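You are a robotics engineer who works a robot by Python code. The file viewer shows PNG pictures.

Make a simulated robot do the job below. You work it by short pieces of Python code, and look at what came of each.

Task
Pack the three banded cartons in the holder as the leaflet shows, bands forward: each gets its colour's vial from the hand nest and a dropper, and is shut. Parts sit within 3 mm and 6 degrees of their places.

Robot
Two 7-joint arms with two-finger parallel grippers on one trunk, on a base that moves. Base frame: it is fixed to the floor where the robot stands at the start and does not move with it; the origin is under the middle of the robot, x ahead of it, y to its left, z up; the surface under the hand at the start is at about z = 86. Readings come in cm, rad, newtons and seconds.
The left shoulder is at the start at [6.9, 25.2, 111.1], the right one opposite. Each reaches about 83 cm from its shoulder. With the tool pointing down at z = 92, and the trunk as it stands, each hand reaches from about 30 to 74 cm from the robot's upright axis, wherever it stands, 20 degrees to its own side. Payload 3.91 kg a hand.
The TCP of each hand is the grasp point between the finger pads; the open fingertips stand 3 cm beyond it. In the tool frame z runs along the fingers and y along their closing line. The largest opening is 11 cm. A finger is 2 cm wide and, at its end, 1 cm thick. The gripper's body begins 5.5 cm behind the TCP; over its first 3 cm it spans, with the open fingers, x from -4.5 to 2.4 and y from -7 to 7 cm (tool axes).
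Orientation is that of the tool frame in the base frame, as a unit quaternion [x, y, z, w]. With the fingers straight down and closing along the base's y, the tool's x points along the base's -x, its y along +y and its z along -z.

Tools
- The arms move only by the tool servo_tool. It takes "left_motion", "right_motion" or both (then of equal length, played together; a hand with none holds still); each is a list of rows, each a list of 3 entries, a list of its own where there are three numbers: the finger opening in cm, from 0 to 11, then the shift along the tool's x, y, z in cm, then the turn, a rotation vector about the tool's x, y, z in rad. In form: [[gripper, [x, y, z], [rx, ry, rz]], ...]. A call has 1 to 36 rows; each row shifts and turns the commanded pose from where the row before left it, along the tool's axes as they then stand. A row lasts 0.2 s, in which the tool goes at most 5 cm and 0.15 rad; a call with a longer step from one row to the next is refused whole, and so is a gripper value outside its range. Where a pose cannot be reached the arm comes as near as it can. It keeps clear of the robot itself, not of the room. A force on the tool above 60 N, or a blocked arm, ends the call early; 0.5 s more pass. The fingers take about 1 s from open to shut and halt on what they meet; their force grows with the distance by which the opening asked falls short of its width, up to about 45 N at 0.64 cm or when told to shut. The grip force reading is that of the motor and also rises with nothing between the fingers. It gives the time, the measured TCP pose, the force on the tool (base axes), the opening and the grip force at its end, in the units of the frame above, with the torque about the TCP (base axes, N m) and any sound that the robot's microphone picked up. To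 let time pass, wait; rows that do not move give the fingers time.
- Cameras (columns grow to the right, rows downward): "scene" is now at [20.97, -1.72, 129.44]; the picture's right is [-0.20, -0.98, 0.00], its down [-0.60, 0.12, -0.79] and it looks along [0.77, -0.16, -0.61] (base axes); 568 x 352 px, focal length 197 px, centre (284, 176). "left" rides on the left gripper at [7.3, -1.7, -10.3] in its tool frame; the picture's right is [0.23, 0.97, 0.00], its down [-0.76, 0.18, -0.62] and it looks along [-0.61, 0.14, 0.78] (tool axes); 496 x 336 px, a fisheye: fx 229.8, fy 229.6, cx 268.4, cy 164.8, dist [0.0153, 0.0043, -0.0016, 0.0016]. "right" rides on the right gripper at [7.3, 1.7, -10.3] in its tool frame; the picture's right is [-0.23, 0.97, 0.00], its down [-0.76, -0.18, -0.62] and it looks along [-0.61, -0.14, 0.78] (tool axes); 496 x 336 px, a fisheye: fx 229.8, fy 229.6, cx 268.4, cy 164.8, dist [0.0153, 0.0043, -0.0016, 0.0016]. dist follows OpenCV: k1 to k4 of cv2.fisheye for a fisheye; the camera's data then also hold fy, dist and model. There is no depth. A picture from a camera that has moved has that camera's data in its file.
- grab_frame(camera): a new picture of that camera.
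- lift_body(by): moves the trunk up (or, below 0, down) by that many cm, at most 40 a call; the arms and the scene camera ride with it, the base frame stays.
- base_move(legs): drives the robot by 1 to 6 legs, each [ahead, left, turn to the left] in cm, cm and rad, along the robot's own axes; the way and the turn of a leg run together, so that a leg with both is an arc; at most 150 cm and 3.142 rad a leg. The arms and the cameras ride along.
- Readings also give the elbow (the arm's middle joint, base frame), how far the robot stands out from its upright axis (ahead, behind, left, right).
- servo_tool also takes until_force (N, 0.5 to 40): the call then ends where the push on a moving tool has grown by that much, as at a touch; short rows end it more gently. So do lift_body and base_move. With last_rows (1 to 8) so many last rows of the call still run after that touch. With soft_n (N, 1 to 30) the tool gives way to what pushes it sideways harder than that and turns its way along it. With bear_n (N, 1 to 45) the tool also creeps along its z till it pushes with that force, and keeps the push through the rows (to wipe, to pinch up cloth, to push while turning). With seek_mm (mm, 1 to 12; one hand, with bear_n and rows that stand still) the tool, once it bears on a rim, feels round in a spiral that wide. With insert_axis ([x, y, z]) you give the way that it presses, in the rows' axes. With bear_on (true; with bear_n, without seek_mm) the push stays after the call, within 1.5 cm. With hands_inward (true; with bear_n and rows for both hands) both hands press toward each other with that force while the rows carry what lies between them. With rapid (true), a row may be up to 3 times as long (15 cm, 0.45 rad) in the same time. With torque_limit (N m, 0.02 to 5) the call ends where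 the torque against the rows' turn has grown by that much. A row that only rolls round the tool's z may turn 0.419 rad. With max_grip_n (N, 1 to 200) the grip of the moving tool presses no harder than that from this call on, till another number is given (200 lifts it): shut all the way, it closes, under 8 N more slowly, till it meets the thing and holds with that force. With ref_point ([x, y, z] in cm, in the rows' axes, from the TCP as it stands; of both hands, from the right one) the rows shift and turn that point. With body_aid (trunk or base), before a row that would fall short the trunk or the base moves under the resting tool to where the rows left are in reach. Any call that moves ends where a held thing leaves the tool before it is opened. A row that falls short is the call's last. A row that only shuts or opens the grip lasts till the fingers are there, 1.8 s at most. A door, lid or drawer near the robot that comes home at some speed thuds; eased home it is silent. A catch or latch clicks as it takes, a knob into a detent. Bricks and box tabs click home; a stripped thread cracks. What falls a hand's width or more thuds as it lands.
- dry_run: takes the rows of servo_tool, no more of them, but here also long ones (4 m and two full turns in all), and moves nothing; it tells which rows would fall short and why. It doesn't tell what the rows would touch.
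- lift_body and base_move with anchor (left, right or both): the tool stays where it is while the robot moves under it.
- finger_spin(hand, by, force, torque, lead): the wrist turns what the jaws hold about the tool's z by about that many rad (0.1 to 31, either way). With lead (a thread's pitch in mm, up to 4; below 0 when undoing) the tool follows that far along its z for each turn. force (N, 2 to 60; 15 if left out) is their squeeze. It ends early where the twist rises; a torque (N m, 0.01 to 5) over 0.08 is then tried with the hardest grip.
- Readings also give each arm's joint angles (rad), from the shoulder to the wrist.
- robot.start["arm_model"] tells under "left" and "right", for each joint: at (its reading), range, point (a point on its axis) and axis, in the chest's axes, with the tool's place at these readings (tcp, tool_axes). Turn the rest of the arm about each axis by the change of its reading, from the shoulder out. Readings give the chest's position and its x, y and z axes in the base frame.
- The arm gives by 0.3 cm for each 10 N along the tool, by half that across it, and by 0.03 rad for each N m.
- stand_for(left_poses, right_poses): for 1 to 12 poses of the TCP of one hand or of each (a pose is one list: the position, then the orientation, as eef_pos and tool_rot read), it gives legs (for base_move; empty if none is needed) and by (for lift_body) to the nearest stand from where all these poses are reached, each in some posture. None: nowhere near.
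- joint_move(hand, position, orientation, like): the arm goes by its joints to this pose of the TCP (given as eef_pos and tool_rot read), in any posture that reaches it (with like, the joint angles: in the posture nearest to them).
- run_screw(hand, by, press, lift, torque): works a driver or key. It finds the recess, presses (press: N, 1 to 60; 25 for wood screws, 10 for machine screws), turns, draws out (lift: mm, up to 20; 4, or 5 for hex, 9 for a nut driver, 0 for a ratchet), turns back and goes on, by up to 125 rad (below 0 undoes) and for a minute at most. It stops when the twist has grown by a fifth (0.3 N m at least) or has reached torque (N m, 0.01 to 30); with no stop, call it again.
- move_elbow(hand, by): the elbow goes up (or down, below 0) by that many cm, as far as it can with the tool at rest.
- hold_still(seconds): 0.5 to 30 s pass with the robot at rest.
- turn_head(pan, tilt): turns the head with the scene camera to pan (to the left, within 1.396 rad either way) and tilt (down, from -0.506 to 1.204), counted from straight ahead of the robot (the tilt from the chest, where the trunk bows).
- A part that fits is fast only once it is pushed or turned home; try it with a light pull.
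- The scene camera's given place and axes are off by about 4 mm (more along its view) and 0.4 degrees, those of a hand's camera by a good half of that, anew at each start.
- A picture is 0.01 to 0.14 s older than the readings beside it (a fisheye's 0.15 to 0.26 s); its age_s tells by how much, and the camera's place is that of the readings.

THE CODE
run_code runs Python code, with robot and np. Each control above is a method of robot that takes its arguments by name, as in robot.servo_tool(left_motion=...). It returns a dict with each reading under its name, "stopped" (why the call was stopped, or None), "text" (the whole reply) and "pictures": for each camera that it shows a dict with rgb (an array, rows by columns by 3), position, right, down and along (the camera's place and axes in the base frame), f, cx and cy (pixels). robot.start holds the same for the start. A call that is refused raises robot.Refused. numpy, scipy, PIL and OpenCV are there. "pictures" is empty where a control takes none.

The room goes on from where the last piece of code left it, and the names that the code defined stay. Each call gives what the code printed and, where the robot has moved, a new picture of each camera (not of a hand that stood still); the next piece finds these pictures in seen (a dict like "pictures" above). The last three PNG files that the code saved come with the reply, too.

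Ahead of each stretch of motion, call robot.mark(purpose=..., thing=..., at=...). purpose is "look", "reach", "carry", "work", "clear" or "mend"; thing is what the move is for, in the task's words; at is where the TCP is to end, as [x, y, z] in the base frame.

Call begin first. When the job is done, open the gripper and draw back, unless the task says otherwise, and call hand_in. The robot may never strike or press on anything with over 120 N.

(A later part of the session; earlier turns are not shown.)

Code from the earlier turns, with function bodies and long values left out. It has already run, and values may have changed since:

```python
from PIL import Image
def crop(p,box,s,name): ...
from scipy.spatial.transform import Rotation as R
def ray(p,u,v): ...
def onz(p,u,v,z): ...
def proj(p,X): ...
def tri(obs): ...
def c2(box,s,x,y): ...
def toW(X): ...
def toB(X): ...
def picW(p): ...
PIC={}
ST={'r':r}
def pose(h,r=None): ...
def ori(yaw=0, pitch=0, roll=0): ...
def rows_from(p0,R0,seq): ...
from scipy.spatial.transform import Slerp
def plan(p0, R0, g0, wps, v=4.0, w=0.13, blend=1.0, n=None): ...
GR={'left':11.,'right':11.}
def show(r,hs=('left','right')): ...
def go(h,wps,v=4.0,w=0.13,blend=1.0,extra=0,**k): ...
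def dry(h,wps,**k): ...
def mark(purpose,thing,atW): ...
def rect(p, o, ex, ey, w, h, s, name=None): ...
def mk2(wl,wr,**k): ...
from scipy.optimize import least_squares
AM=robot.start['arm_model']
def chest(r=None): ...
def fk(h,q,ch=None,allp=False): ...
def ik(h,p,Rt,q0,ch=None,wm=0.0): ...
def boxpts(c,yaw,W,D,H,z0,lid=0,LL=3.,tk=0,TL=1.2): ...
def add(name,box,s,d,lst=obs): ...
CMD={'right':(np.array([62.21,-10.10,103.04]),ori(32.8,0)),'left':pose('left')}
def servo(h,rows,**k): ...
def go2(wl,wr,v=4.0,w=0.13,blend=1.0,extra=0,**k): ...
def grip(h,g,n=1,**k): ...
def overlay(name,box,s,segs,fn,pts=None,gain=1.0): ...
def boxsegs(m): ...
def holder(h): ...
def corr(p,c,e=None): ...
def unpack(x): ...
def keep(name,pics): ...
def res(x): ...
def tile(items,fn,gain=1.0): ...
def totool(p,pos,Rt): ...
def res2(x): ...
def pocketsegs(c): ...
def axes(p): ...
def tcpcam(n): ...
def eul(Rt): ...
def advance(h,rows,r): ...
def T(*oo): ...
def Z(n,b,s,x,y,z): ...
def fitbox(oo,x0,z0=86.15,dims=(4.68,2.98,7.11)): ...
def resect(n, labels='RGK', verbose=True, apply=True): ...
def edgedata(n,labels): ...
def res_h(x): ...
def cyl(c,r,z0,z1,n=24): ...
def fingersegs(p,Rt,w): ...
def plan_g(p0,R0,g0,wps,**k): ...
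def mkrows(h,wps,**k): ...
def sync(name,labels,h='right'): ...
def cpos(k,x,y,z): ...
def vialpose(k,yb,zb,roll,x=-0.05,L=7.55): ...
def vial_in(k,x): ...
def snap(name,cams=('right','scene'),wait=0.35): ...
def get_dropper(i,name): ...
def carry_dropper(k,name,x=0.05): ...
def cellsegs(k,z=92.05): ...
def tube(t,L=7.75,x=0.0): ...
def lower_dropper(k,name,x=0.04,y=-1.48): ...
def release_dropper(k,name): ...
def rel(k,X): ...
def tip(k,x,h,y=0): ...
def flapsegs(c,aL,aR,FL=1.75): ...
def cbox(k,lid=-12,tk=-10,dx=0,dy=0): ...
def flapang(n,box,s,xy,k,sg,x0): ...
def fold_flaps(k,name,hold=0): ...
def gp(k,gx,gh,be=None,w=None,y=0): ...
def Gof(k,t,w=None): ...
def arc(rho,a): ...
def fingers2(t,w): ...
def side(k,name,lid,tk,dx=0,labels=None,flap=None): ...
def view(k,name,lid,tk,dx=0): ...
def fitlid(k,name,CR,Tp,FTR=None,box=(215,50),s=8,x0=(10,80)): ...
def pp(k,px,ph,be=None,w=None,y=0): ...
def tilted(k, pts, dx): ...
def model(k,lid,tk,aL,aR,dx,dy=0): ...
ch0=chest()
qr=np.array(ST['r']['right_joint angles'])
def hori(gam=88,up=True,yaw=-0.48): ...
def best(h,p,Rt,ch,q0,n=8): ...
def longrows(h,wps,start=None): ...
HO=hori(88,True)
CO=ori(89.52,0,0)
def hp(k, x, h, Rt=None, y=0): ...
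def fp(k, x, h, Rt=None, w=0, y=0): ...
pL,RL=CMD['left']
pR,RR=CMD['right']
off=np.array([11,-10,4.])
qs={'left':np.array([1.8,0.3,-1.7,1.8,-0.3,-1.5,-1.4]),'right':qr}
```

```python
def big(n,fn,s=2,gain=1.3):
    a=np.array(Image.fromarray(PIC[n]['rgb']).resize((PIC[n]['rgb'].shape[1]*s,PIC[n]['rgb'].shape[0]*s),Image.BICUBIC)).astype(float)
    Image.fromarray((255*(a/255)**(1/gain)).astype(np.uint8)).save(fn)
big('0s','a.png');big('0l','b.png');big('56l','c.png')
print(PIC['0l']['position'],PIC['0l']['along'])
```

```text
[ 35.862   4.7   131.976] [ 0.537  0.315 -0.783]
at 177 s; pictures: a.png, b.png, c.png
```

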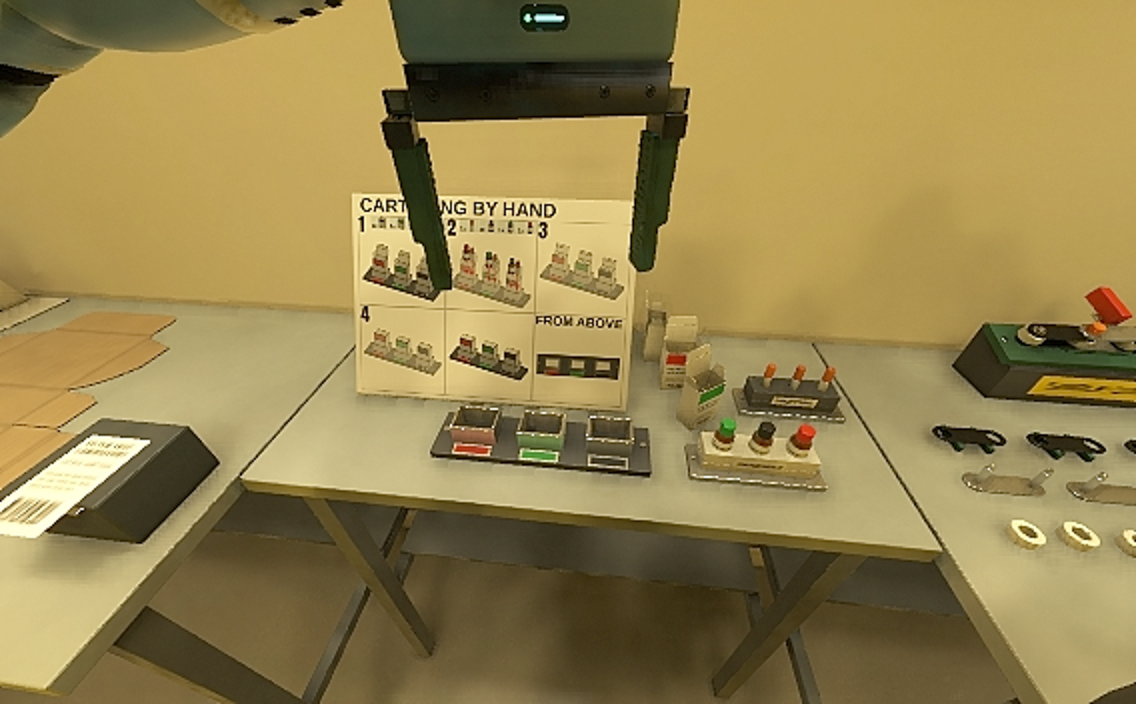

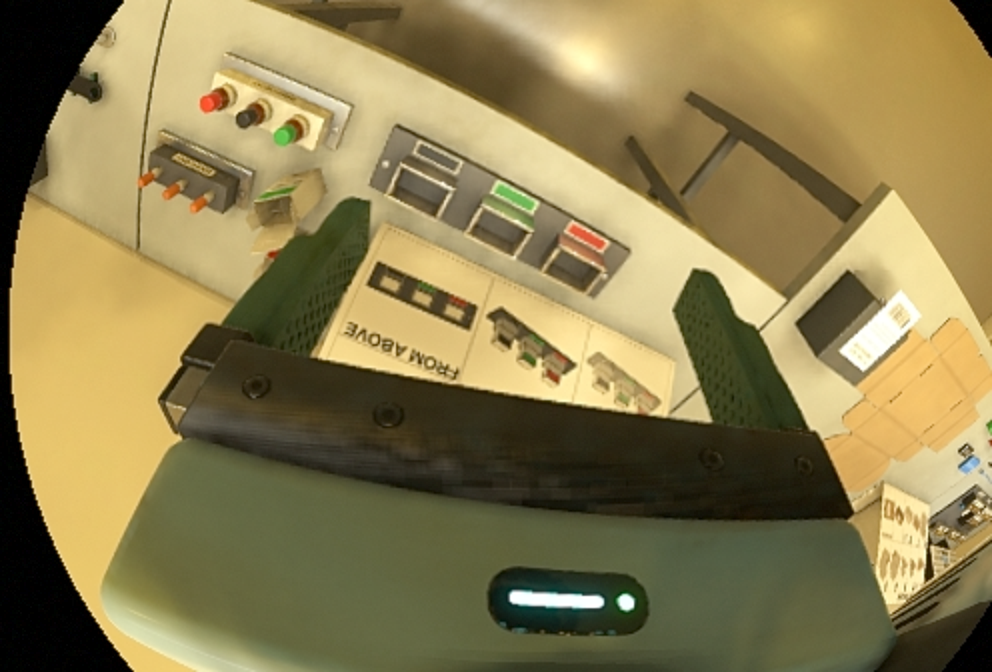

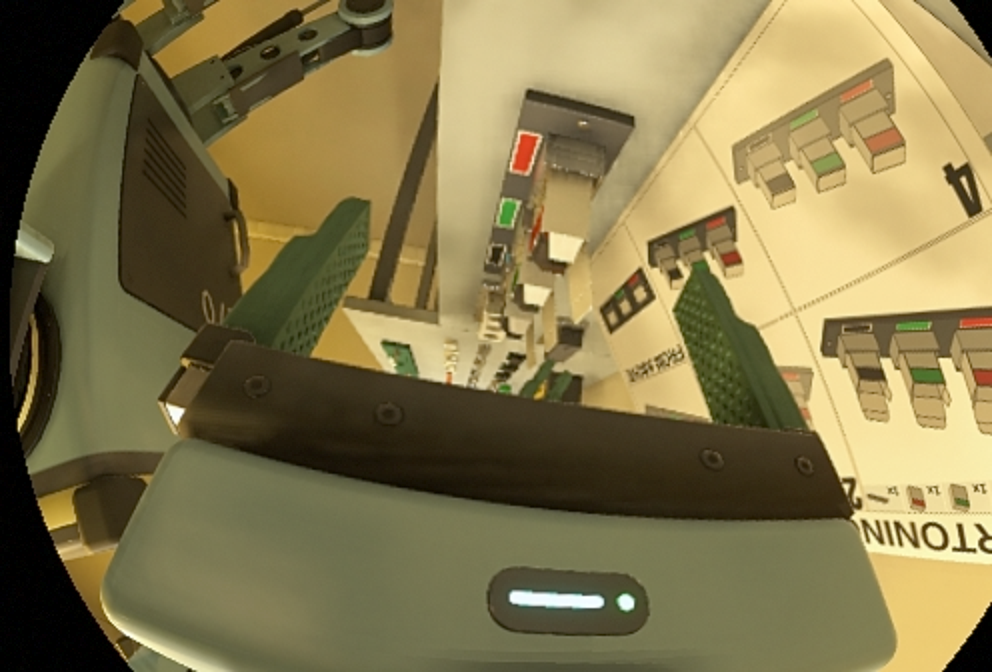

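```python
s0=PIC['0s'];l0=PIC['0l']
print('corner',onz(s0,55/2,693/2,86),onz(l0,890/2,185/2,86))
print('junction',onz(s0,242/2,480/2,86))
for nm,a,b in (('box top back right',(190,425),(797,322)),('box top front right',(75,510),(868,285)),('box base front right',(140,543),(848,270))):
    print(nm,tri([(s0,a[0]/2,a[1]/2),(l0,b[0]/2,b[1]/2)]))
print(onz(s0,218/2,462/2,86),onz(s0,140/2,543/2,86))
print('table foot',onz(l0,690/2,95/2,0),onz(l0,630/2,140/2,0))
ch=(ch0[0]+[-13,8,0],ch0[1])
for k in 'KGR':
    x,e,m=ik('left',*hp(k,-2,0.3),qs['left'],ch,wm=0.05);print(k,x.round(2),fk('left',x,ch,True)[2][[1,3,5]].round(0).tolist())
    x,e,m=ik('left',*hp(k,-2,0.3),np.array([2.1,0.5,-1.9,1.8,-0.1,-1.5,-1.2]),ch,wm=0.0);print(k,x.round(2),round(m,2),fk('left',x,ch,True)[2][[1,3,5]].round(0).tolist())
```

```text
corner [24.831 49.002 86.   ] [25.209 49.539 86.   ]
junction [45.723 48.839 86.   ]
box top back right (array([44.208, 43.98 , 97.944]), [array([13. ,  1.9]), array([8.3, 3.8])])
box top front right (array([36.234, 51.639, 94.262]), [array([10.3,  1.2]), array([4.8, 2.7])])
box base front right (array([37.362, 54.674, 85.48 ]), [array([-0.1, -0. ]), array([-0.1, -0.1])])
[47.946 54.054 86.   ] [37.159 54.042 86.   ]
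table foot [30.43  52.193  0.   ] [51.764 45.479  0.   ]
K [ 1.4  -0.15 -1.44  1.66 -0.66 -1.66 -1.82] [[6.0, 41.0, 111.0], [32.0, 34.0, 91.0], [32.0, 3.0, 96.0]]
K [ 1.7  -0.14 -1.69  1.66 -0.34 -1.81 -1.54] 0.19 [[6.0, 41.0, 111.0], [37.0, 34.0, 98.0], [32.0, 3.0, 96.0]]
G [ 1.38  0.12 -1.41  1.95 -0.64 -1.67 -1.85] [[6.0, 41.0, 111.0], [32.0, 42.0, 90.0], [32.0, 12.0, 96.0]]
G [ 1.86  0.09 -1.83  1.95 -0.22 -1.89 -1.38] 0.12 [[6.0, 41.0, 111.0], [39.0, 42.0, 103.0], [32.0, 12.0, 96.0]]
R [ 1.46  0.41 -1.47  2.17 -0.55 -1.67 -1.75] [[6.0, 41.0, 111.0], [32.0, 52.0, 92.0], [32.0, 21.0, 96.0]]
R [ 1.99  0.33 -1.98  2.17 -0.2  -1.87 -1.24] 0.14 [[6.0, 41.0, 111.0], [39.0, 49.0, 107.0], [32.0, 21.0, 96.0]]
at 177 s; pictures: none, as the robot has not moved
```

```python
def ik_el(h,p,Rt,q0,ch,zel):
    rg=np.array(AM[h]['range'])
    def f(q):
        pp_,RR,pts=fk(h,q,ch,True)
        return np.r_[pp_-p,30*(RR*Rt.inv()).as_rotvec(),0.002*(q-q0),0.3*(pts[3][2]-zel)]
    s=least_squares(f,np.clip(q0,rg[:,0]+1e-3,rg[:,1]-1e-3),bounds=(rg[:,0],rg[:,1]),max_nfev=60)
    return s.x,np.linalg.norm(s.fun[:6]),np.min(np.minimum(s.x-rg[:,0],rg[:,1]-s.x))
for back,dl,up in ((12,4,0),(12,4,7),(14,5,7),(15,6,7),(16,8,7),(14,5,12)):
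    ch=(ch0[0]+[-back,dl,up],ch0[1]);s=''
    for k in 'KGR':
        x,e,m=ik_el('left',*hp(k,-1,0.3),qs['left'],ch,102 if k=='R' else 99);s+=f' {k}: L m{m:.2f} e{e:.1f} q2 {x[1]:.2f} q4 {x[3]:.2f} q6 {x[5]:.2f} el{fk("left",x,ch,True)[2][3].round(0)}'
        x,e,m=ik('right',*fp(k,2.5,3.5),qs['right'],ch,wm=0.05);s+=f' R m{m:.2f} q4 {x[3]:.2f}\n        '
    print(back,dl,up,s)
```

```text
12 4 0  K: L m0.16 e0.0 q2 -0.03 q4 1.80 q6 -1.85 el[39. 33. 99.] R m0.42 q4 1.30
         G: L m0.17 e0.0 q2 0.24 q4 2.05 q6 -1.83 el[38. 42. 99.] R m0.41 q4 1.08
         R: L m0.24 e0.0 q2 0.52 q4 2.25 q6 -1.77 el[ 36.  51. 102.] R m0.14 q4 0.66
        
12 4 7  K: L m0.29 e0.0 q2 -0.02 q4 1.67 q6 -1.72 el[35. 34. 99.] R m0.51 q4 1.34
         G: L m0.31 e0.0 q2 0.26 q4 1.93 q6 -1.70 el[35. 43. 99.] R m0.49 q4 1.13
         R: L m0.35 e0.0 q2 0.53 q4 2.11 q6 -1.65 el[ 33.  52. 102.] R m0.17 q4 0.74
        
14 5 7  K: L m0.36 e0.0 q2 -0.04 q4 1.59 q6 -1.65 el[33. 34. 99.] R m0.50 q4 1.24
         G: L m0.36 e0.0 q2 0.23 q4 1.85 q6 -1.64 el[33. 43. 99.] R m0.47 q4 1.03
         R: L m0.40 e0.0 q2 0.49 q4 2.04 q6 -1.61 el[ 32.  52. 102.] R m0.13 q4 0.58
        
15 6 7  K: L m0.33 e0.0 q2 -0.07 q4 1.53 q6 -1.61 el[32. 34. 99.] R m0.50 q4 1.20
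         G: L m0.39 e0.0 q2 0.20 q4 1.80 q6 -1.62 el[32. 43. 99.] R m0.47 q4 0.99
         R: L m0.42 e0.0 q2 0.46 q4 2.00 q6 -1.59 el[ 31.  51. 102.] R m0.13 q4 0.53
        
16 8 7  K: L m0.27 e0.0 q2 -0.14 q4 1.42 q6 -1.56 el[30. 34. 99.] R m0.49 q4 1.17
         G: L m0.42 e0.0 q2 0.14 q4 1.72 q6 -1.59 el[31. 43. 99.] R m0.48 q4 0.97
         R: L m0.42 e0.0 q2 0.40 q4 1.93 q6 -1.59 el[ 31.  51. 102.] R m0.17 q4 0.55
        
14 5 12  K: L m0.35 e0.0 q2 -0.05 q4 1.47 q6 -1.50 el[29. 34. 99.] R m0.56 q4 1.24
         G: L m0.51 e0.0 q2 0.22 q4 1.74 q6 -1.50 el[29. 43. 99.] R m0.47 q4 1.02
         R: L m0.53 e0.0 q2 0.49 q4 1.92 q6 -1.48 el[ 28.  51. 102.] R m0.13 q4 0.58
at 177 s; pictures: none, as the robot has not moved
```

```python
p,Rt=pp('K',1.3,2.55)
mark('clear','black carton lid',p+[0,0,8])
r=go('right',[(p,Rt,2.5)],v=1.0,blend=0.5)
r=robot.lift_body(by=8);ST['r']=r;show(r)
ch1=chest();print(ch1[0],ch1[1].as_euler('ZYX',degrees=True),r['robot x, y, heading'])
```

```text
t 177.8 stopped: None
right W [54.59   2.948 98.95 ] yaw,roll,pitch [ 89.5 -24.7  -0.1] F [ 0.6  0.3 -0.5] w 2.51 gf 0.0 q [2.454, 0.394, -1.735, 2.215, 1.419, -1.461, 0.276]
  > right joints allow a turn about the tool's z of: [2.793, -3.316]
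   tcp(cam) [54.604  3.065 98.915] [ 89.56 -24.67  -0.02] -cmd [ 0.169  0.063 -0.076]
t 179.3 stopped: None
left W [ 52.842  35.887 111.95 ] yaw,roll,pitch [-90.2   0.1  35.2] F [-0.2 -0.7 -0.4] w 11.01 gf 0.0 q [1.365, 1.168, -0.618, 2.026, 1.997, -1.595, -0.716]
right W [ 54.584   3.072 107.02 ] yaw,roll,pitch [ 89.5 -24.6  -0.2] F [-0.1  0.1 -0.3] w 2.51 gf 0.1 q [1.953, 0.403, -1.435, 2.15, 1.243, -1.754, 0.133]
[ 15.611   7.891 119.98 ] [ 0.328 20.494 -0.006] [14.45, 4.23, -0.288]
at 179 s; pictures: scene, right, left
```

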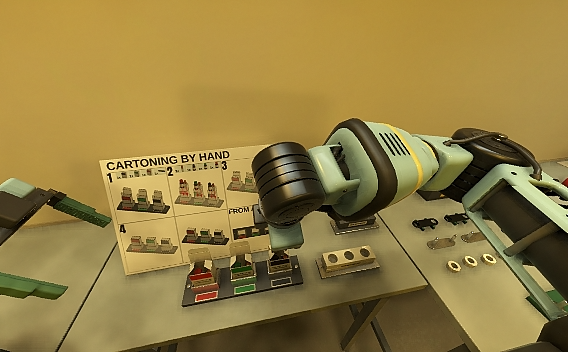

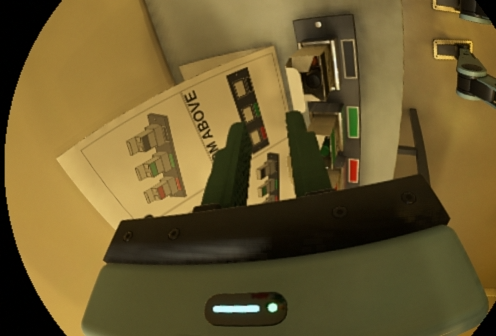

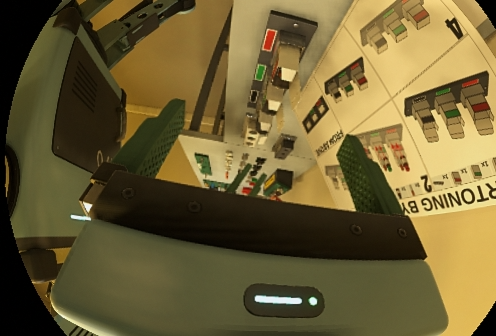

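```python
qr=np.array(ST['r']['right_joint angles']);ql=np.array(ST['r']['left_joint angles'])
for back,dl in ((8,5),(10,6),(11,8),(12,8)):
    ch=(ch1[0]+[-back,dl,0],ch1[1]);s=''
    for k in 'KGR':
        x,e,m=ik_el('left',*hp(k,-1,0.3),qs['left'],ch,104 if k=='R' else 100);s+=f' {k}: L m{m:.2f} e{e:.1f} q{x.round(2)} el{fk("left",x,ch,True)[2][3].round(0)}'
        x,e,m=ik('right',*fp(k,2.5,3.5),qr,ch,wm=0.05);s+=f' R m{m:.2f} q4 {x[3]:.2f}\n     '
    print(back,dl,s)
```

```text
8 5  K: L m0.25 e0.0 q[ 1.32 -0.05 -1.74  1.65 -0.57 -1.76 -1.5 ] el[ 36.  34. 100.] R m0.47 q4 1.45
      G: L m0.25 e0.0 q[ 1.32  0.22 -1.74  1.92 -0.61 -1.75 -1.5 ] el[ 36.  43. 100.] R m0.46 q4 1.26
      R: L m0.26 e0.0 q[ 1.44  0.47 -1.88  2.11 -0.59 -1.75 -1.37] el[ 36.  51. 104.] R m0.27 q4 0.94
     
10 6  K: L m0.32 e0.0 q[ 1.32 -0.08 -1.7   1.57 -0.57 -1.69 -1.5 ] el[ 34.  34. 100.] R m0.47 q4 1.37
      G: L m0.31 e0.0 q[ 1.32  0.19 -1.71  1.84 -0.6  -1.69 -1.5 ] el[ 34.  43. 100.] R m0.46 q4 1.18
      R: L m0.31 e0.0 q[ 1.44  0.45 -1.84  2.04 -0.56 -1.7  -1.37] el[ 35.  51. 104.] R m0.25 q4 0.84
     
11 8  K: L m0.27 e0.0 q[ 1.3  -0.13 -1.67  1.47 -0.57 -1.64 -1.5 ] el[ 33.  34. 100.] R m0.46 q4 1.34
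      G: L m0.34 e0.0 q[ 1.32  0.14 -1.69  1.76 -0.59 -1.67 -1.5 ] el[ 34.  43. 100.] R m0.46 q4 1.17
      R: L m0.32 e0.0 q[ 1.45  0.38 -1.83  1.98 -0.53 -1.69 -1.37] el[ 34.  51. 104.] R m0.30 q4 0.85
     
12 8  K: L m0.27 e0.0 q[ 1.3  -0.13 -1.65  1.44 -0.58 -1.61 -1.51] el[ 32.  34. 100.] R m0.46 q4 1.28
      G: L m0.37 e0.0 q[ 1.32  0.14 -1.67  1.74 -0.59 -1.64 -1.51] el[ 33.  43. 100.] R m0.45 q4 1.10
      R: L m0.35 e0.0 q[ 1.45  0.39 -1.82  1.95 -0.53 -1.66 -1.37] el[ 33.  51. 104.] R m0.26 q4 0.76
at 179 s; pictures: none, as the robot has not moved
```

```python
mark('reach','black carton dust flaps',hp('K',-3,1.8)[0])
r=robot.base_move(legs=[[-11,7,0]],anchor='both');ST['r']=r;show(r)
print(r['robot x, y, heading'],chest()[0])
snap('63',('right','left','scene'))
for h in ('left','right'):
    t=tcpcam('63'+h[0]);print(h,t[0],eul(t[1]))
    t2=resect('63'+h[0],'RGK',apply=False)
```

```text
t 182.6 stopped: None
left W [ 53.01   35.886 111.98 ] yaw,roll,pitch [-90.2   0.1  35.2] F [ 1.1  0.6 -0.4] w 11.01 gf 0.0 q [1.564, 0.763, -0.768, 1.653, 1.772, -1.677, -0.719]
right W [ 54.681   3.164 106.92 ] yaw,roll,pitch [ 89.5 -24.7  -0.1] F [ 0.  -0.4  0.4] w 2.51 gf 0.1 q [1.927, 0.569, -1.422, 1.883, 1.197, -1.602, -0.276]
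[6.26, 13.67, -0.297] [  4.601  14.992 120.11 ]
left [ 52.902  35.755 112.16 ] [-90.27  -0.06  35.11]
63l n 78 rms 0.21 e [-0.034  0.12  -0.061  0.081  0.025  0.132] TCP [ 52.893  35.884 112.082] [-90.14  -0.09  35.03]
right [ 54.652   3.294 106.884] [ 89.42 -24.73   0.17]
63r n 90 rms 0.13 e [-0.046 -0.114 -0.01  -0.043  0.035  0.2  ] TCP [ 54.575   3.194 106.866] [ 89.64 -24.7    0.13]
at 183 s; pictures: scene
```

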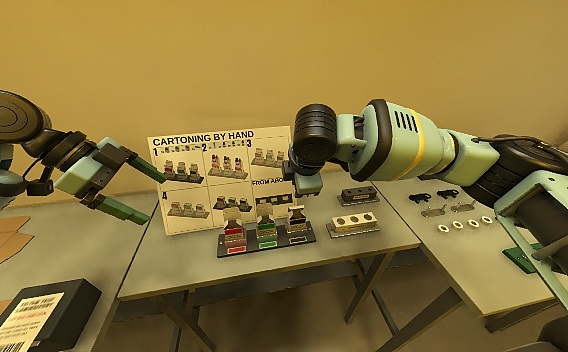

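```python
for h in ('left','right'): CMD[h]=tcpcam('63'+h[0])
GR['left']=11;GR['right']=2.5
print(toW(np.array(ST['r']['left_elbow'])),toW(np.array(ST['r']['right_elbow'])))
pL,RL=CMD['left'];sl=Slerp([0,1],R.concatenate([RL,HO]));print((RL.inv()*HO).magnitude())
WH=3.0
wl=[(np.array([49.5,17,103.]),sl(0.8),WH),(hp('K',-4.5,1.6)[0]+[0,1.5,0],HO,WH),(hp('K',-2.6,1.3)[0],HO,WH,2.0)]
wr=[(fp('K',2.2,5.0)[0],CO,0,2.0),(fp('K',1.9,2.6)[0],CO,0,1.0)]
a,b=mk2(wl,wr)
d=robot.dry_run(left_motion=a,right_motion=b);print(len(a),d['text'])
def track(h,rows):
    p,Rt=CMD[h];q=np.array(ST['r'][h+'_joint angles']);ch=chest()
    for i,(g,t,w) in enumerate(rows):
        p=p+Rt.apply(t);Rt=Rt*R.from_rotvec(w);q,e,m=ik(h,p,Rt,q,ch)
        if i%2==0 or i==len(rows)-1: print(i,p.round(1),'tip',(p+Rt.apply([0,0,3])).round(1),'el',fk(h,q,ch,True)[2][3].round(0),'m',round(m,2),q.round(2))
track('left',a)
```

```text
[ 30.883  61.979 112.05 ] [ 36.353 -25.375 119.7  ]
2.456572372205863
22 every row is in reach
0 [ 52.8  35.2 111.9] tip [ 52.9  33.6 109.4] el [ 31.  62. 112.] m 0.33 [ 1.57  0.75 -0.79  1.68  1.74 -1.68 -0.72]
2 [ 52.4  32.9 110.8] tip [ 52.7  31.7 108.1] el [ 32.  61. 113.] m 0.33 [ 1.61  0.72 -0.86  1.79  1.57 -1.68 -0.75]
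4 [ 51.9  30.5 109.6] tip [ 52.7  29.7 106.8] el [ 33.  59. 113.] m 0.32 [ 1.64  0.68 -0.95  1.9   1.39 -1.69 -0.77]
6 [ 51.5  28.1 108.4] tip [ 52.6  27.6 105.7] el [ 34.  58. 114.] m 0.29 [ 1.68  0.62 -1.07  2.    1.19 -1.71 -0.79]
8 [ 51.1  25.7 107.2] tip [ 52.6  25.6 104.7] el [ 36.  55. 114.] m 0.26 [ 1.71  0.55 -1.2   2.08  0.99 -1.75 -0.81]
10 [ 50.6  23.3 106.1] tip [ 52.6  23.4 103.8] el [ 37.  53. 115.] m 0.21 [ 1.75  0.47 -1.35  2.12  0.78 -1.8  -0.83]
12 [ 50.2  20.9 104.9] tip [ 52.5  21.1 103. ] el [ 38.  50. 115.] m 0.17 [ 1.78  0.38 -1.52  2.14  0.57 -1.84 -0.86]
14 [ 49.8  18.5 103.7] tip [ 52.4  18.8 102.3] el [ 39.  47. 116.] m 0.12 [ 1.82  0.28 -1.7   2.13  0.38 -1.89 -0.89]
16 [ 49.2  14.5 101.8] tip [ 52.1  14.7 100.9] el [ 39.  41. 115.] m 0.08 [ 1.84  0.12 -1.88  2.03  0.21 -1.93 -0.93]
18 [48.5  8.1 98.7] tip [51.5  8.2 98.3] el [ 39.  35. 113.] m 0.07 [ 1.77 -0.1  -2.01  1.82  0.03 -1.94 -1.02]
20 [49.3  3.6 96.8] tip [52.3  3.6 96.7] el [ 37.  31. 111.] m 0.14 [ 1.7  -0.22 -2.07  1.6  -0.08 -1.87 -1.11]
21 [50.   3.  96.7] tip [53.   3.  96.5] el [ 37.  30. 111.] m 0.16 [ 1.7  -0.23 -2.06  1.56 -0.08 -1.84 -1.11]
at 183 s; pictures: scene
```

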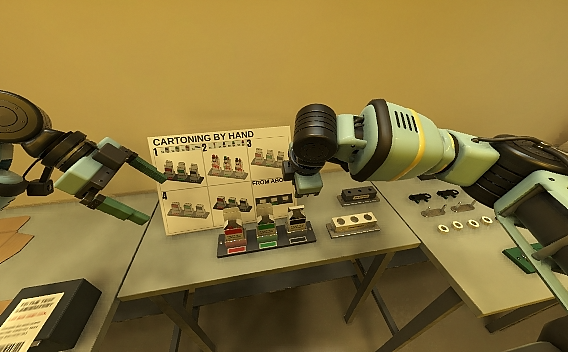

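```python
mark('reach','black carton dust flaps and lid',wl[-1][0])
r=go2(wl,wr,extra=1)
snap('64',('right','left','scene'))
tl=resect('64l','KG');tr=resect('64r','KG')
print(toW(np.array(r['left_elbow'])))
big('64l','a.png');big('64r','b.png')
```

```text
t 187.5 stopped: None
left W [49.831  3.15  96.47 ] yaw,roll,pitch [179.4   0.2 -88. ] F [ 1.2 -0.5 -1. ] w 2.98 gf 0.0 q [1.7, -0.23, -2.072, 1.564, -0.07, -1.843, -1.1]
right W [58.521  2.89  99.9  ] yaw,roll,pitch [89.7 -0.2  0.1] F [-0.5  0.  -0.4] w 0.0 gf 35.0 q [1.822, 0.403, -1.415, 1.365, 1.449, -1.658, -0.613]
  > left joints allow a turn about the tool's z of: [0.524, -4.887]
  > right joints allow a turn about the tool's z of: [3.665, -2.269]
   tcp(cam) [49.81   3.124 96.376] [179.62   0.32 -88.04] -cmd [-0.163  0.084 -0.278]
   tcp(cam) [58.586  2.885 99.87 ] [89.7  -0.29  0.18] -cmd [ 0.03  -0.083  0.02 ]
resect: too few
64r n 54 rms 0.4 e [-0.087 -0.026  0.019  0.012  0.035 -0.026] TCP [58.497  2.86  99.889] [89.68 -0.25  0.19]
[ 36.921  30.128 110.95 ]
at 187 s; pictures: scene, right, left, a.png, b.png
```

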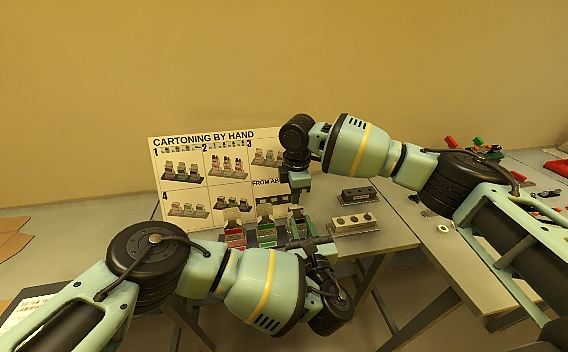

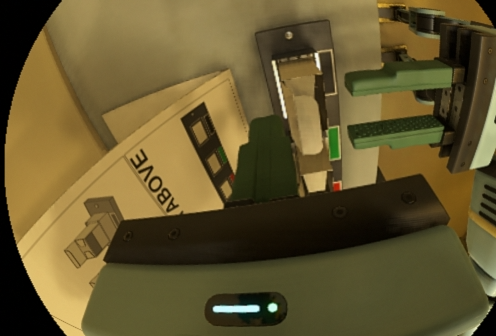

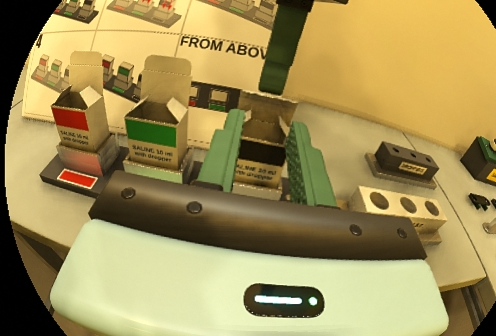

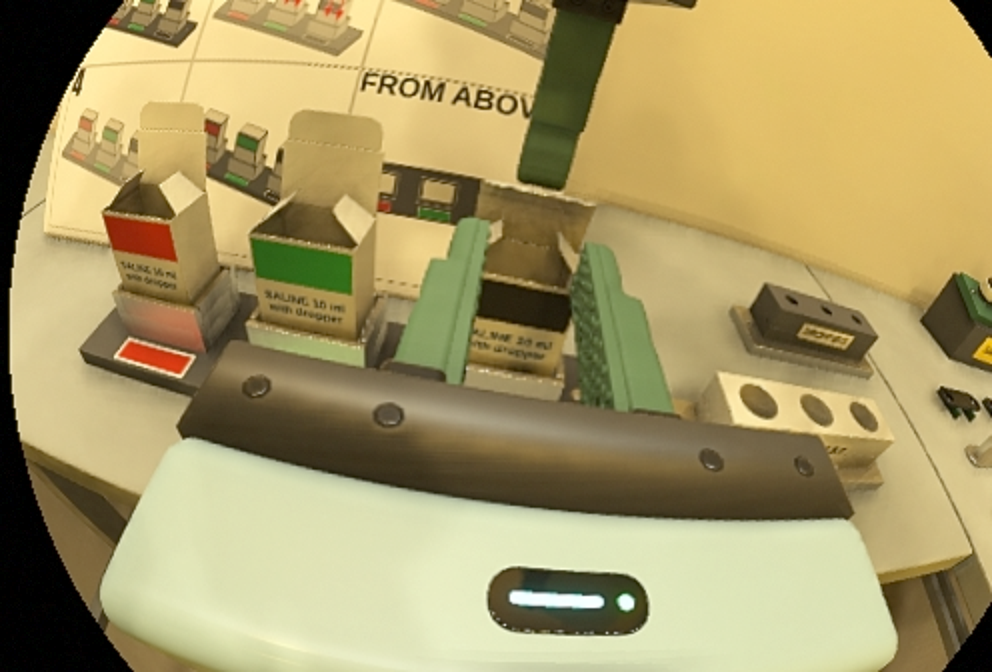

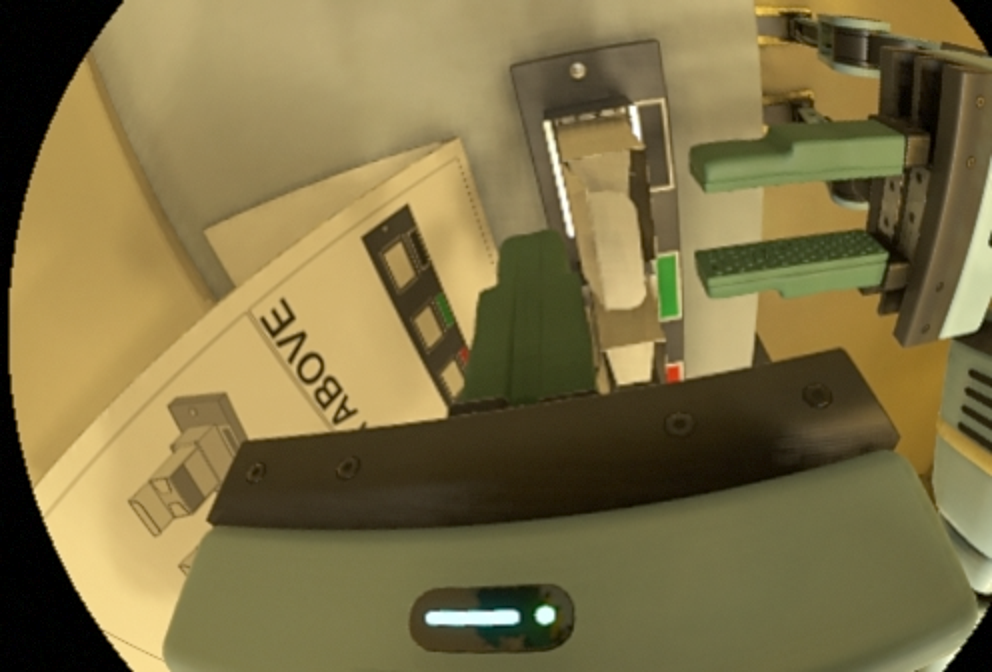

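```python
def fbox(t,w,L=2.2):
    o=[]
    for sg in (1,-1):
        c=[t[0]+t[1].apply([x,sg*(w/2+y),3]) for x,y in((1,0),(1,1.12),(-1,1.12),(-1,0))]
        o+=list(zip(c,c[1:]+c[:1]))+[(a,a-t[1].apply([0,0,L])) for a in c]
    return o
def duo(k,name,lid,tk,aL,aR,dx,tl,tr,dy=0,raw=True):
    wl_=ST['r']['left_gripper_width'];wr_=ST['r']['right_gripper_width']
    segs=model(k,lid,tk,aL,aR,dx,dy)+fbox(tl,wl_)+fbox(tr,wr_)
    for c,fn,hw,s in (('r','a.png',60,6),('l','b.png',48,8)):
        u=proj(PIC[name+c],cpos(k,-0.6,0,95.3))[0].astype(int);box=(u[0]-hw,u[1]-hw,u[0]+hw,u[1]+hw)
        overlay(name+c,box,s,segs,'t1.png',gain=1.25);tile([(name+c,box,s)],'t2.png',1.3)
        Image.fromarray(np.hstack([np.array(Image.open('t1.png')),np.array(Image.open('t2.png'))])).save(fn)
        print(c,'box',box,s)
    import os;os.remove('t1.png');os.remove('t2.png')
tl=tcpcam('64l')
duo('K','64',12,71,46,46,0,tl,tr)
print(rel('K',tl[0]+tl[1].apply([-1,0,3])),rel('K',tr[0]+tr[1].apply([0,1.12,3])))
```

```text
r box (np.int64(257), np.int64(50), np.int64(377), np.int64(170)) 6
l box (np.int64(216), np.int64(76), np.int64(312), np.int64(172)) 8
[-2.763  0.082  1.023] [ 1.854 -0.101  2.634]
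at 187 s; pictures: a.png, b.png
```

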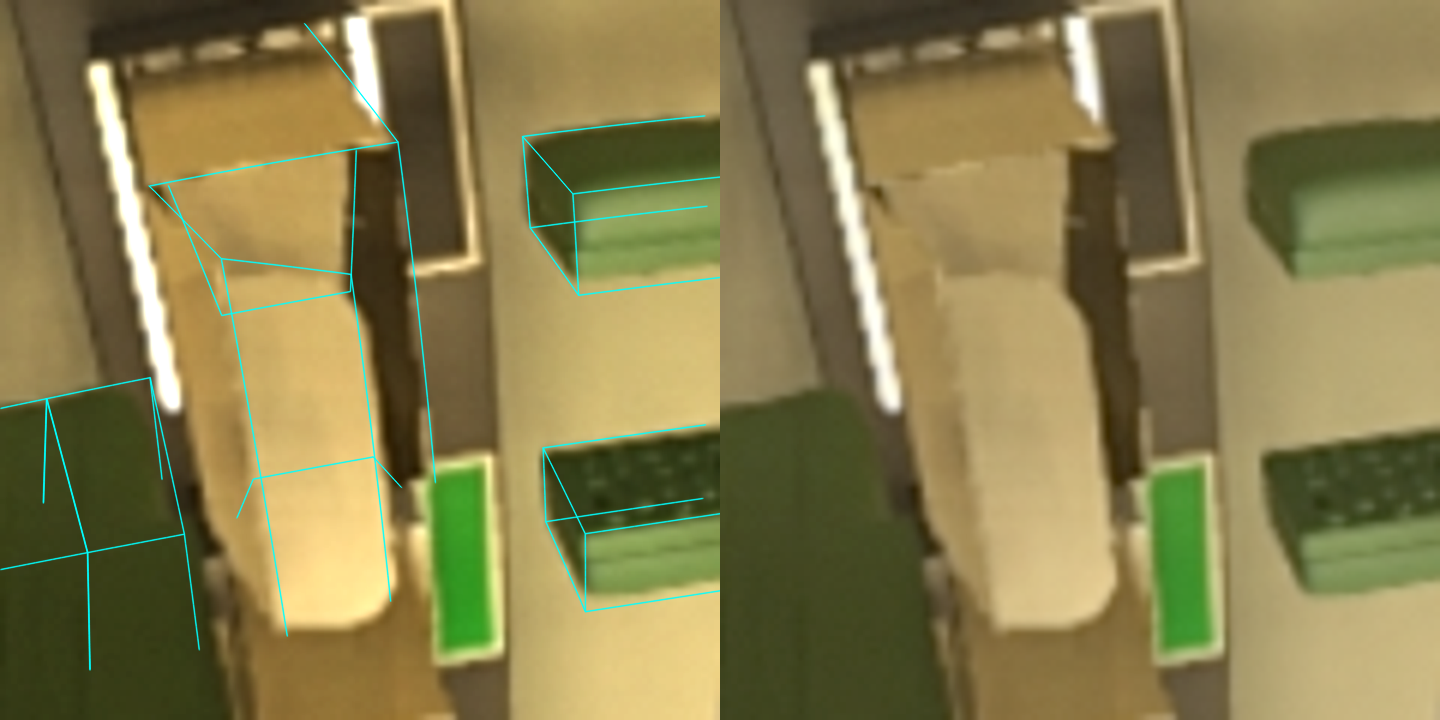

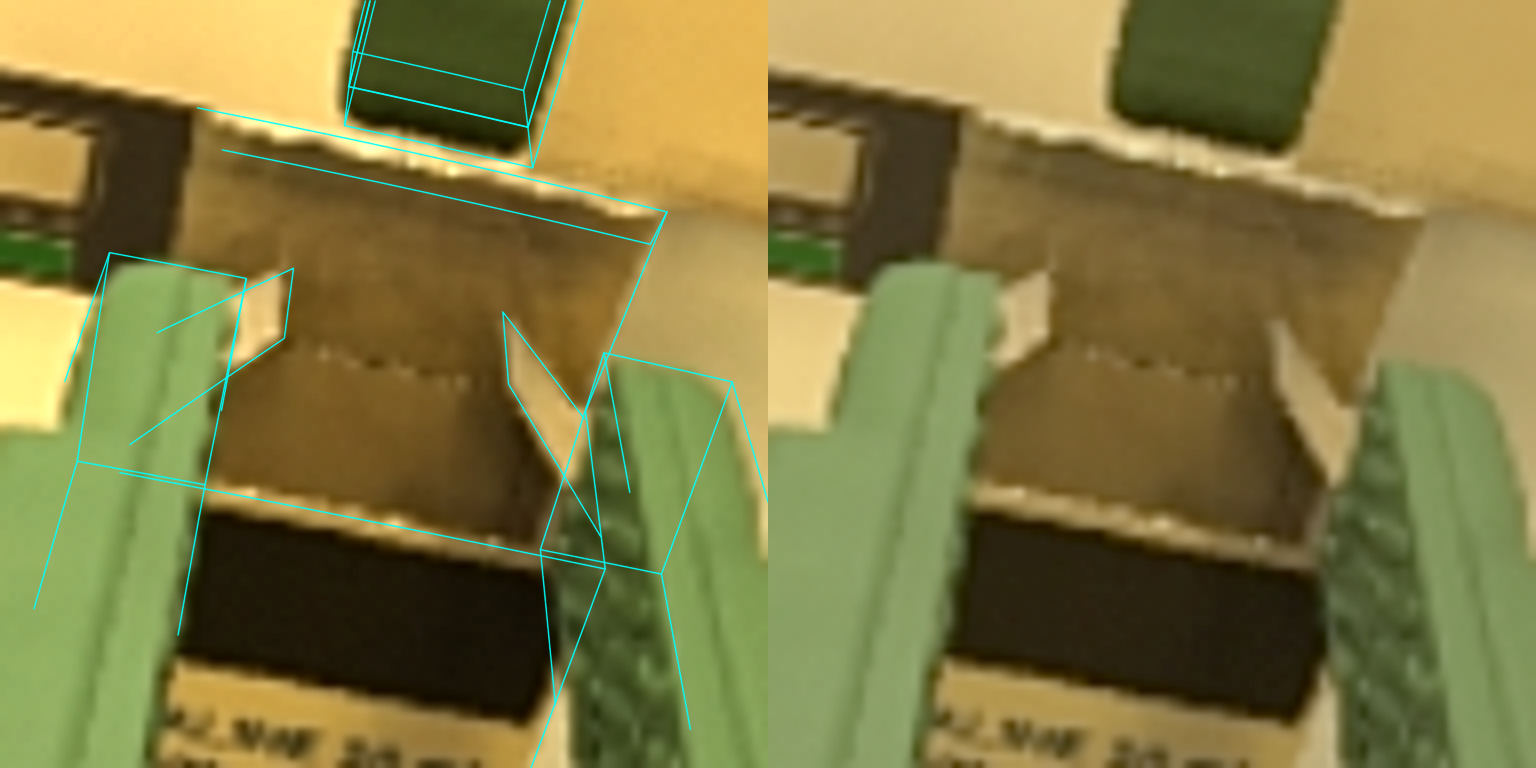

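```python
CMD['left']=tl;CMD['right']=tr
def HB(k,t): return rel(k,t[0]+t[1].apply([-1,0,3]))
def FE(k,t,w=0): return rel(k,t[0]+t[1].apply([0,w/2+1.12,3]))
def look(k,name,lid,tk,a=85,dx=0,labels=None,dy=0):
    snap(name,('right','left','scene'))
    tr=resect(name+'r',labels or {'K':'KG','G':'KGR','R':'GR'}[k]) or tcpcam(name+'r');tl=tcpcam(name+'l')
    print('holder',HB(k,tl),'closer',FE(k,tr),'closer(read)',FE(k,tcpcam(name+'r')))
    duo(k,name,lid,tk,a,a,dx,tl,tr,dy);return tl,tr
mark('work',"the black carton's dust flaps",hp('K',-0.25,0.32)[0])
wl=[(*hp('K',-1.6,1.25),WH,0.8),(*hp('K',-0.5,1.22),WH,0.6),(*hp('K',-0.28,0.85),WH,0.35),(*hp('K',-0.25,0.32),WH,0.25)]
wr=[(*fp('K',1.3,2.15),0,0.2)]
r=go2(wl,wr,blend=0.6,extra=1,until_force=3)
tl,tr=look('K','65',12,71)
```

```text
t 189.6 stopped: None
left W [52.707  3.018 95.86 ] yaw,roll,pitch [179.6  -0.3 -88.2] F [ 0.5 -0.4 -0.7] w 2.98 gf 0.1 q [1.662, -0.204, -2.03, 1.482, -0.131, -1.754, -1.148]
right W [57.967  2.991 99.43 ] yaw,roll,pitch [89.7  0.3 -0.5] F [ 0.5 -1.2  0. ] w 0.0 gf 34.5 q [1.817, 0.405, -1.417, 1.381, 1.449, -1.665, -0.597]
  > left joints allow a turn about the tool's z of: [0.873, -4.887]
  > right joints allow a turn about the tool's z of: [3.665, -2.269]
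   tcp(cam) [52.527  3.113 95.849] [179.63  -0.19 -88.14] -cmd [0.204 0.093 0.175]
   tcp(cam) [58.069  3.051 99.472] [89.61  0.32 -0.21] -cmd [0.113 0.078 0.072]
65r n 24 rms 0.61 e [-0.068 -0.093 -0.035 -0.047  0.024 -0.035] TCP [58.001  2.948 99.431] [89.58  0.35 -0.26]
holder [-0.045  0.104  0.502] closer [ 1.327 -0.038  2.187] closer(read) [1.395 0.067 2.229]
r box (np.int64(250), np.int64(53), np.int64(370), np.int64(173)) 6
l box (np.int64(217), np.int64(90), np.int64(313), np.int64(186)) 8
at 190 s; pictures: scene, right, left, a.png, b.png
```

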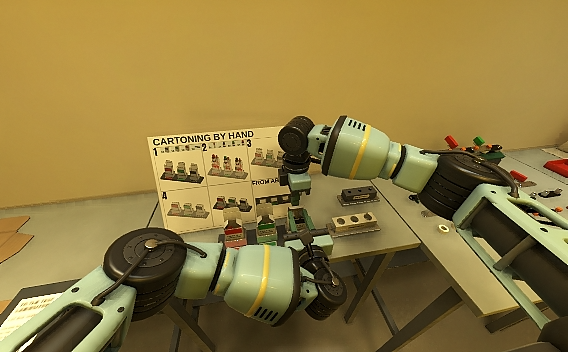

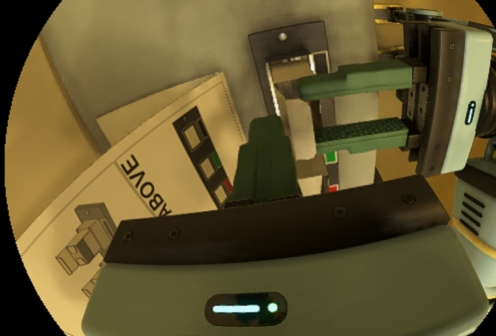

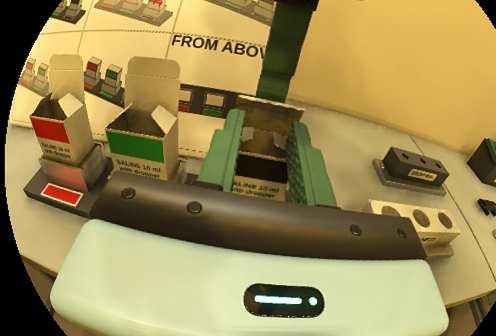

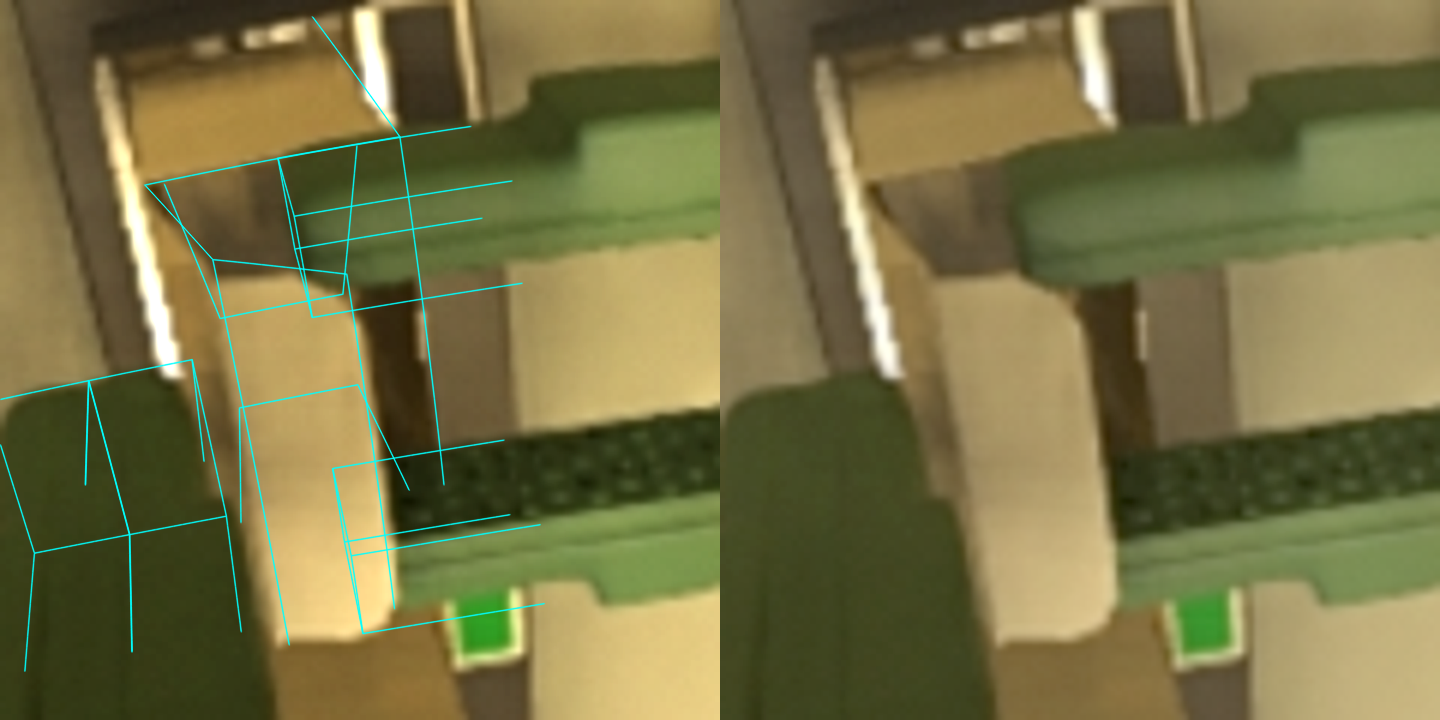

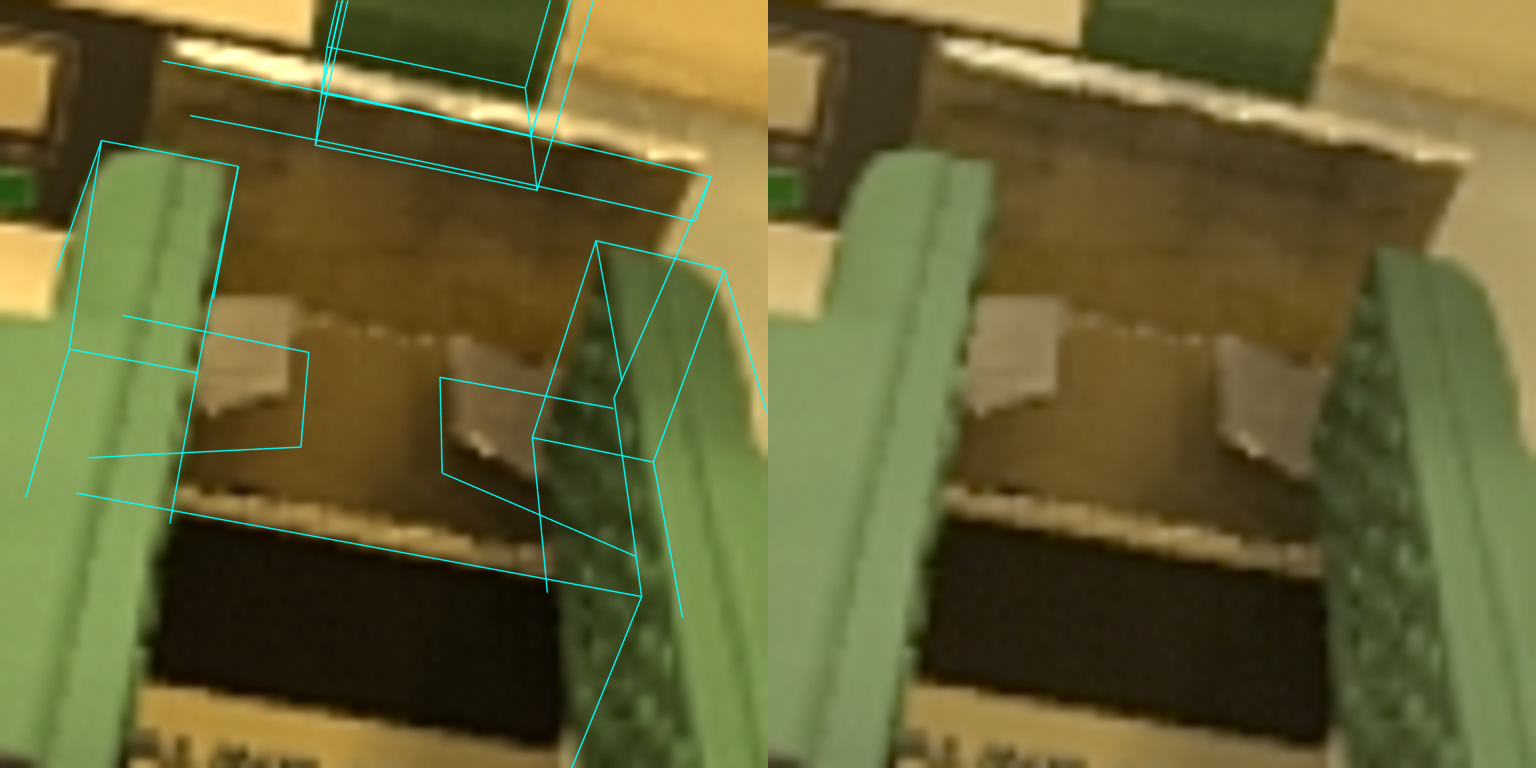

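```python
def Fa(th,r=2.0,dx=0): 
    a=np.radians(th);return (1.46+dx-r*np.sin(a)+0.03*np.cos(a),0.17+r*np.cos(a)+0.03*np.sin(a))
CMD['left']=tl;CMD['right']=tr
mark('work',"the black carton's lid",fp('K',*Fa(38))[0])
wl=[(*hp('K',-0.3,0.27),WH,0.2),(*hp('K',-0.35,0.27),WH,0.02)]
wr=[(*fp('K',*Fa(th)),0,0.3) for th in (12,21,30,38)]
r=go2(wl,wr,blend=0.5,extra=1,until_force=2.5)
tl,tr=look('K','66',36,62,80)
```

```text
t 191.6 stopped: stopped in row 6 (left hand): the force on the tool changed by as much as was asked; the commanded pose now lies on the row's line, as far along as the tool got
left W [52.299  2.778 95.7  ] yaw,roll,pitch [179.6  -0.1 -88.3] F [0.4 1.1 0.7] w 2.98 gf 0.0 q [1.651, -0.211, -2.035, 1.478, -0.134, -1.759, -1.147]
right W [56.853  3.005 98.95 ] yaw,roll,pitch [89.5 -0.  -0.2] F [-0.4 -0.2  0.2] w 0.0 gf 34.9 q [1.817, 0.431, -1.44, 1.442, 1.456, -1.642, -0.555]
  > left joints allow a turn about the tool's z of: [0.698, -4.887]
  > right joints allow a turn about the tool's z of: [3.491, -2.443]
  > heard: thud
  > stopped in row 6 (left hand): the force on the tool changed by as much as was asked; the commanded pose now lies on the row's line, as far along as the tool got
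   tcp(cam) [52.192  2.878 95.697] [179.65  -0.03 -88.1 ] -cmd [0. 0. 0.]
   tcp(cam) [56.893  2.998 99.059] [89.46 -0.04 -0.01] -cmd [0. 0. 0.]
66r n 24 rms 0.13 e [ 0.034 -0.034 -0.043 -0.019 -0.021  0.068] TCP [56.922  2.963 99.014] [89.53 -0.06 -0.03]
holder [-0.379 -0.134  0.348] closer [ 0.269 -0.02   1.763] closer(read) [0.238 0.017 1.808]
r box (np.int64(236), np.int64(58), np.int64(356), np.int64(178)) 6
l box (np.int64(214), np.int64(85), np.int64(310), np.int64(181)) 8
at 192 s; pictures: scene, right, left, a.png, b.png
```

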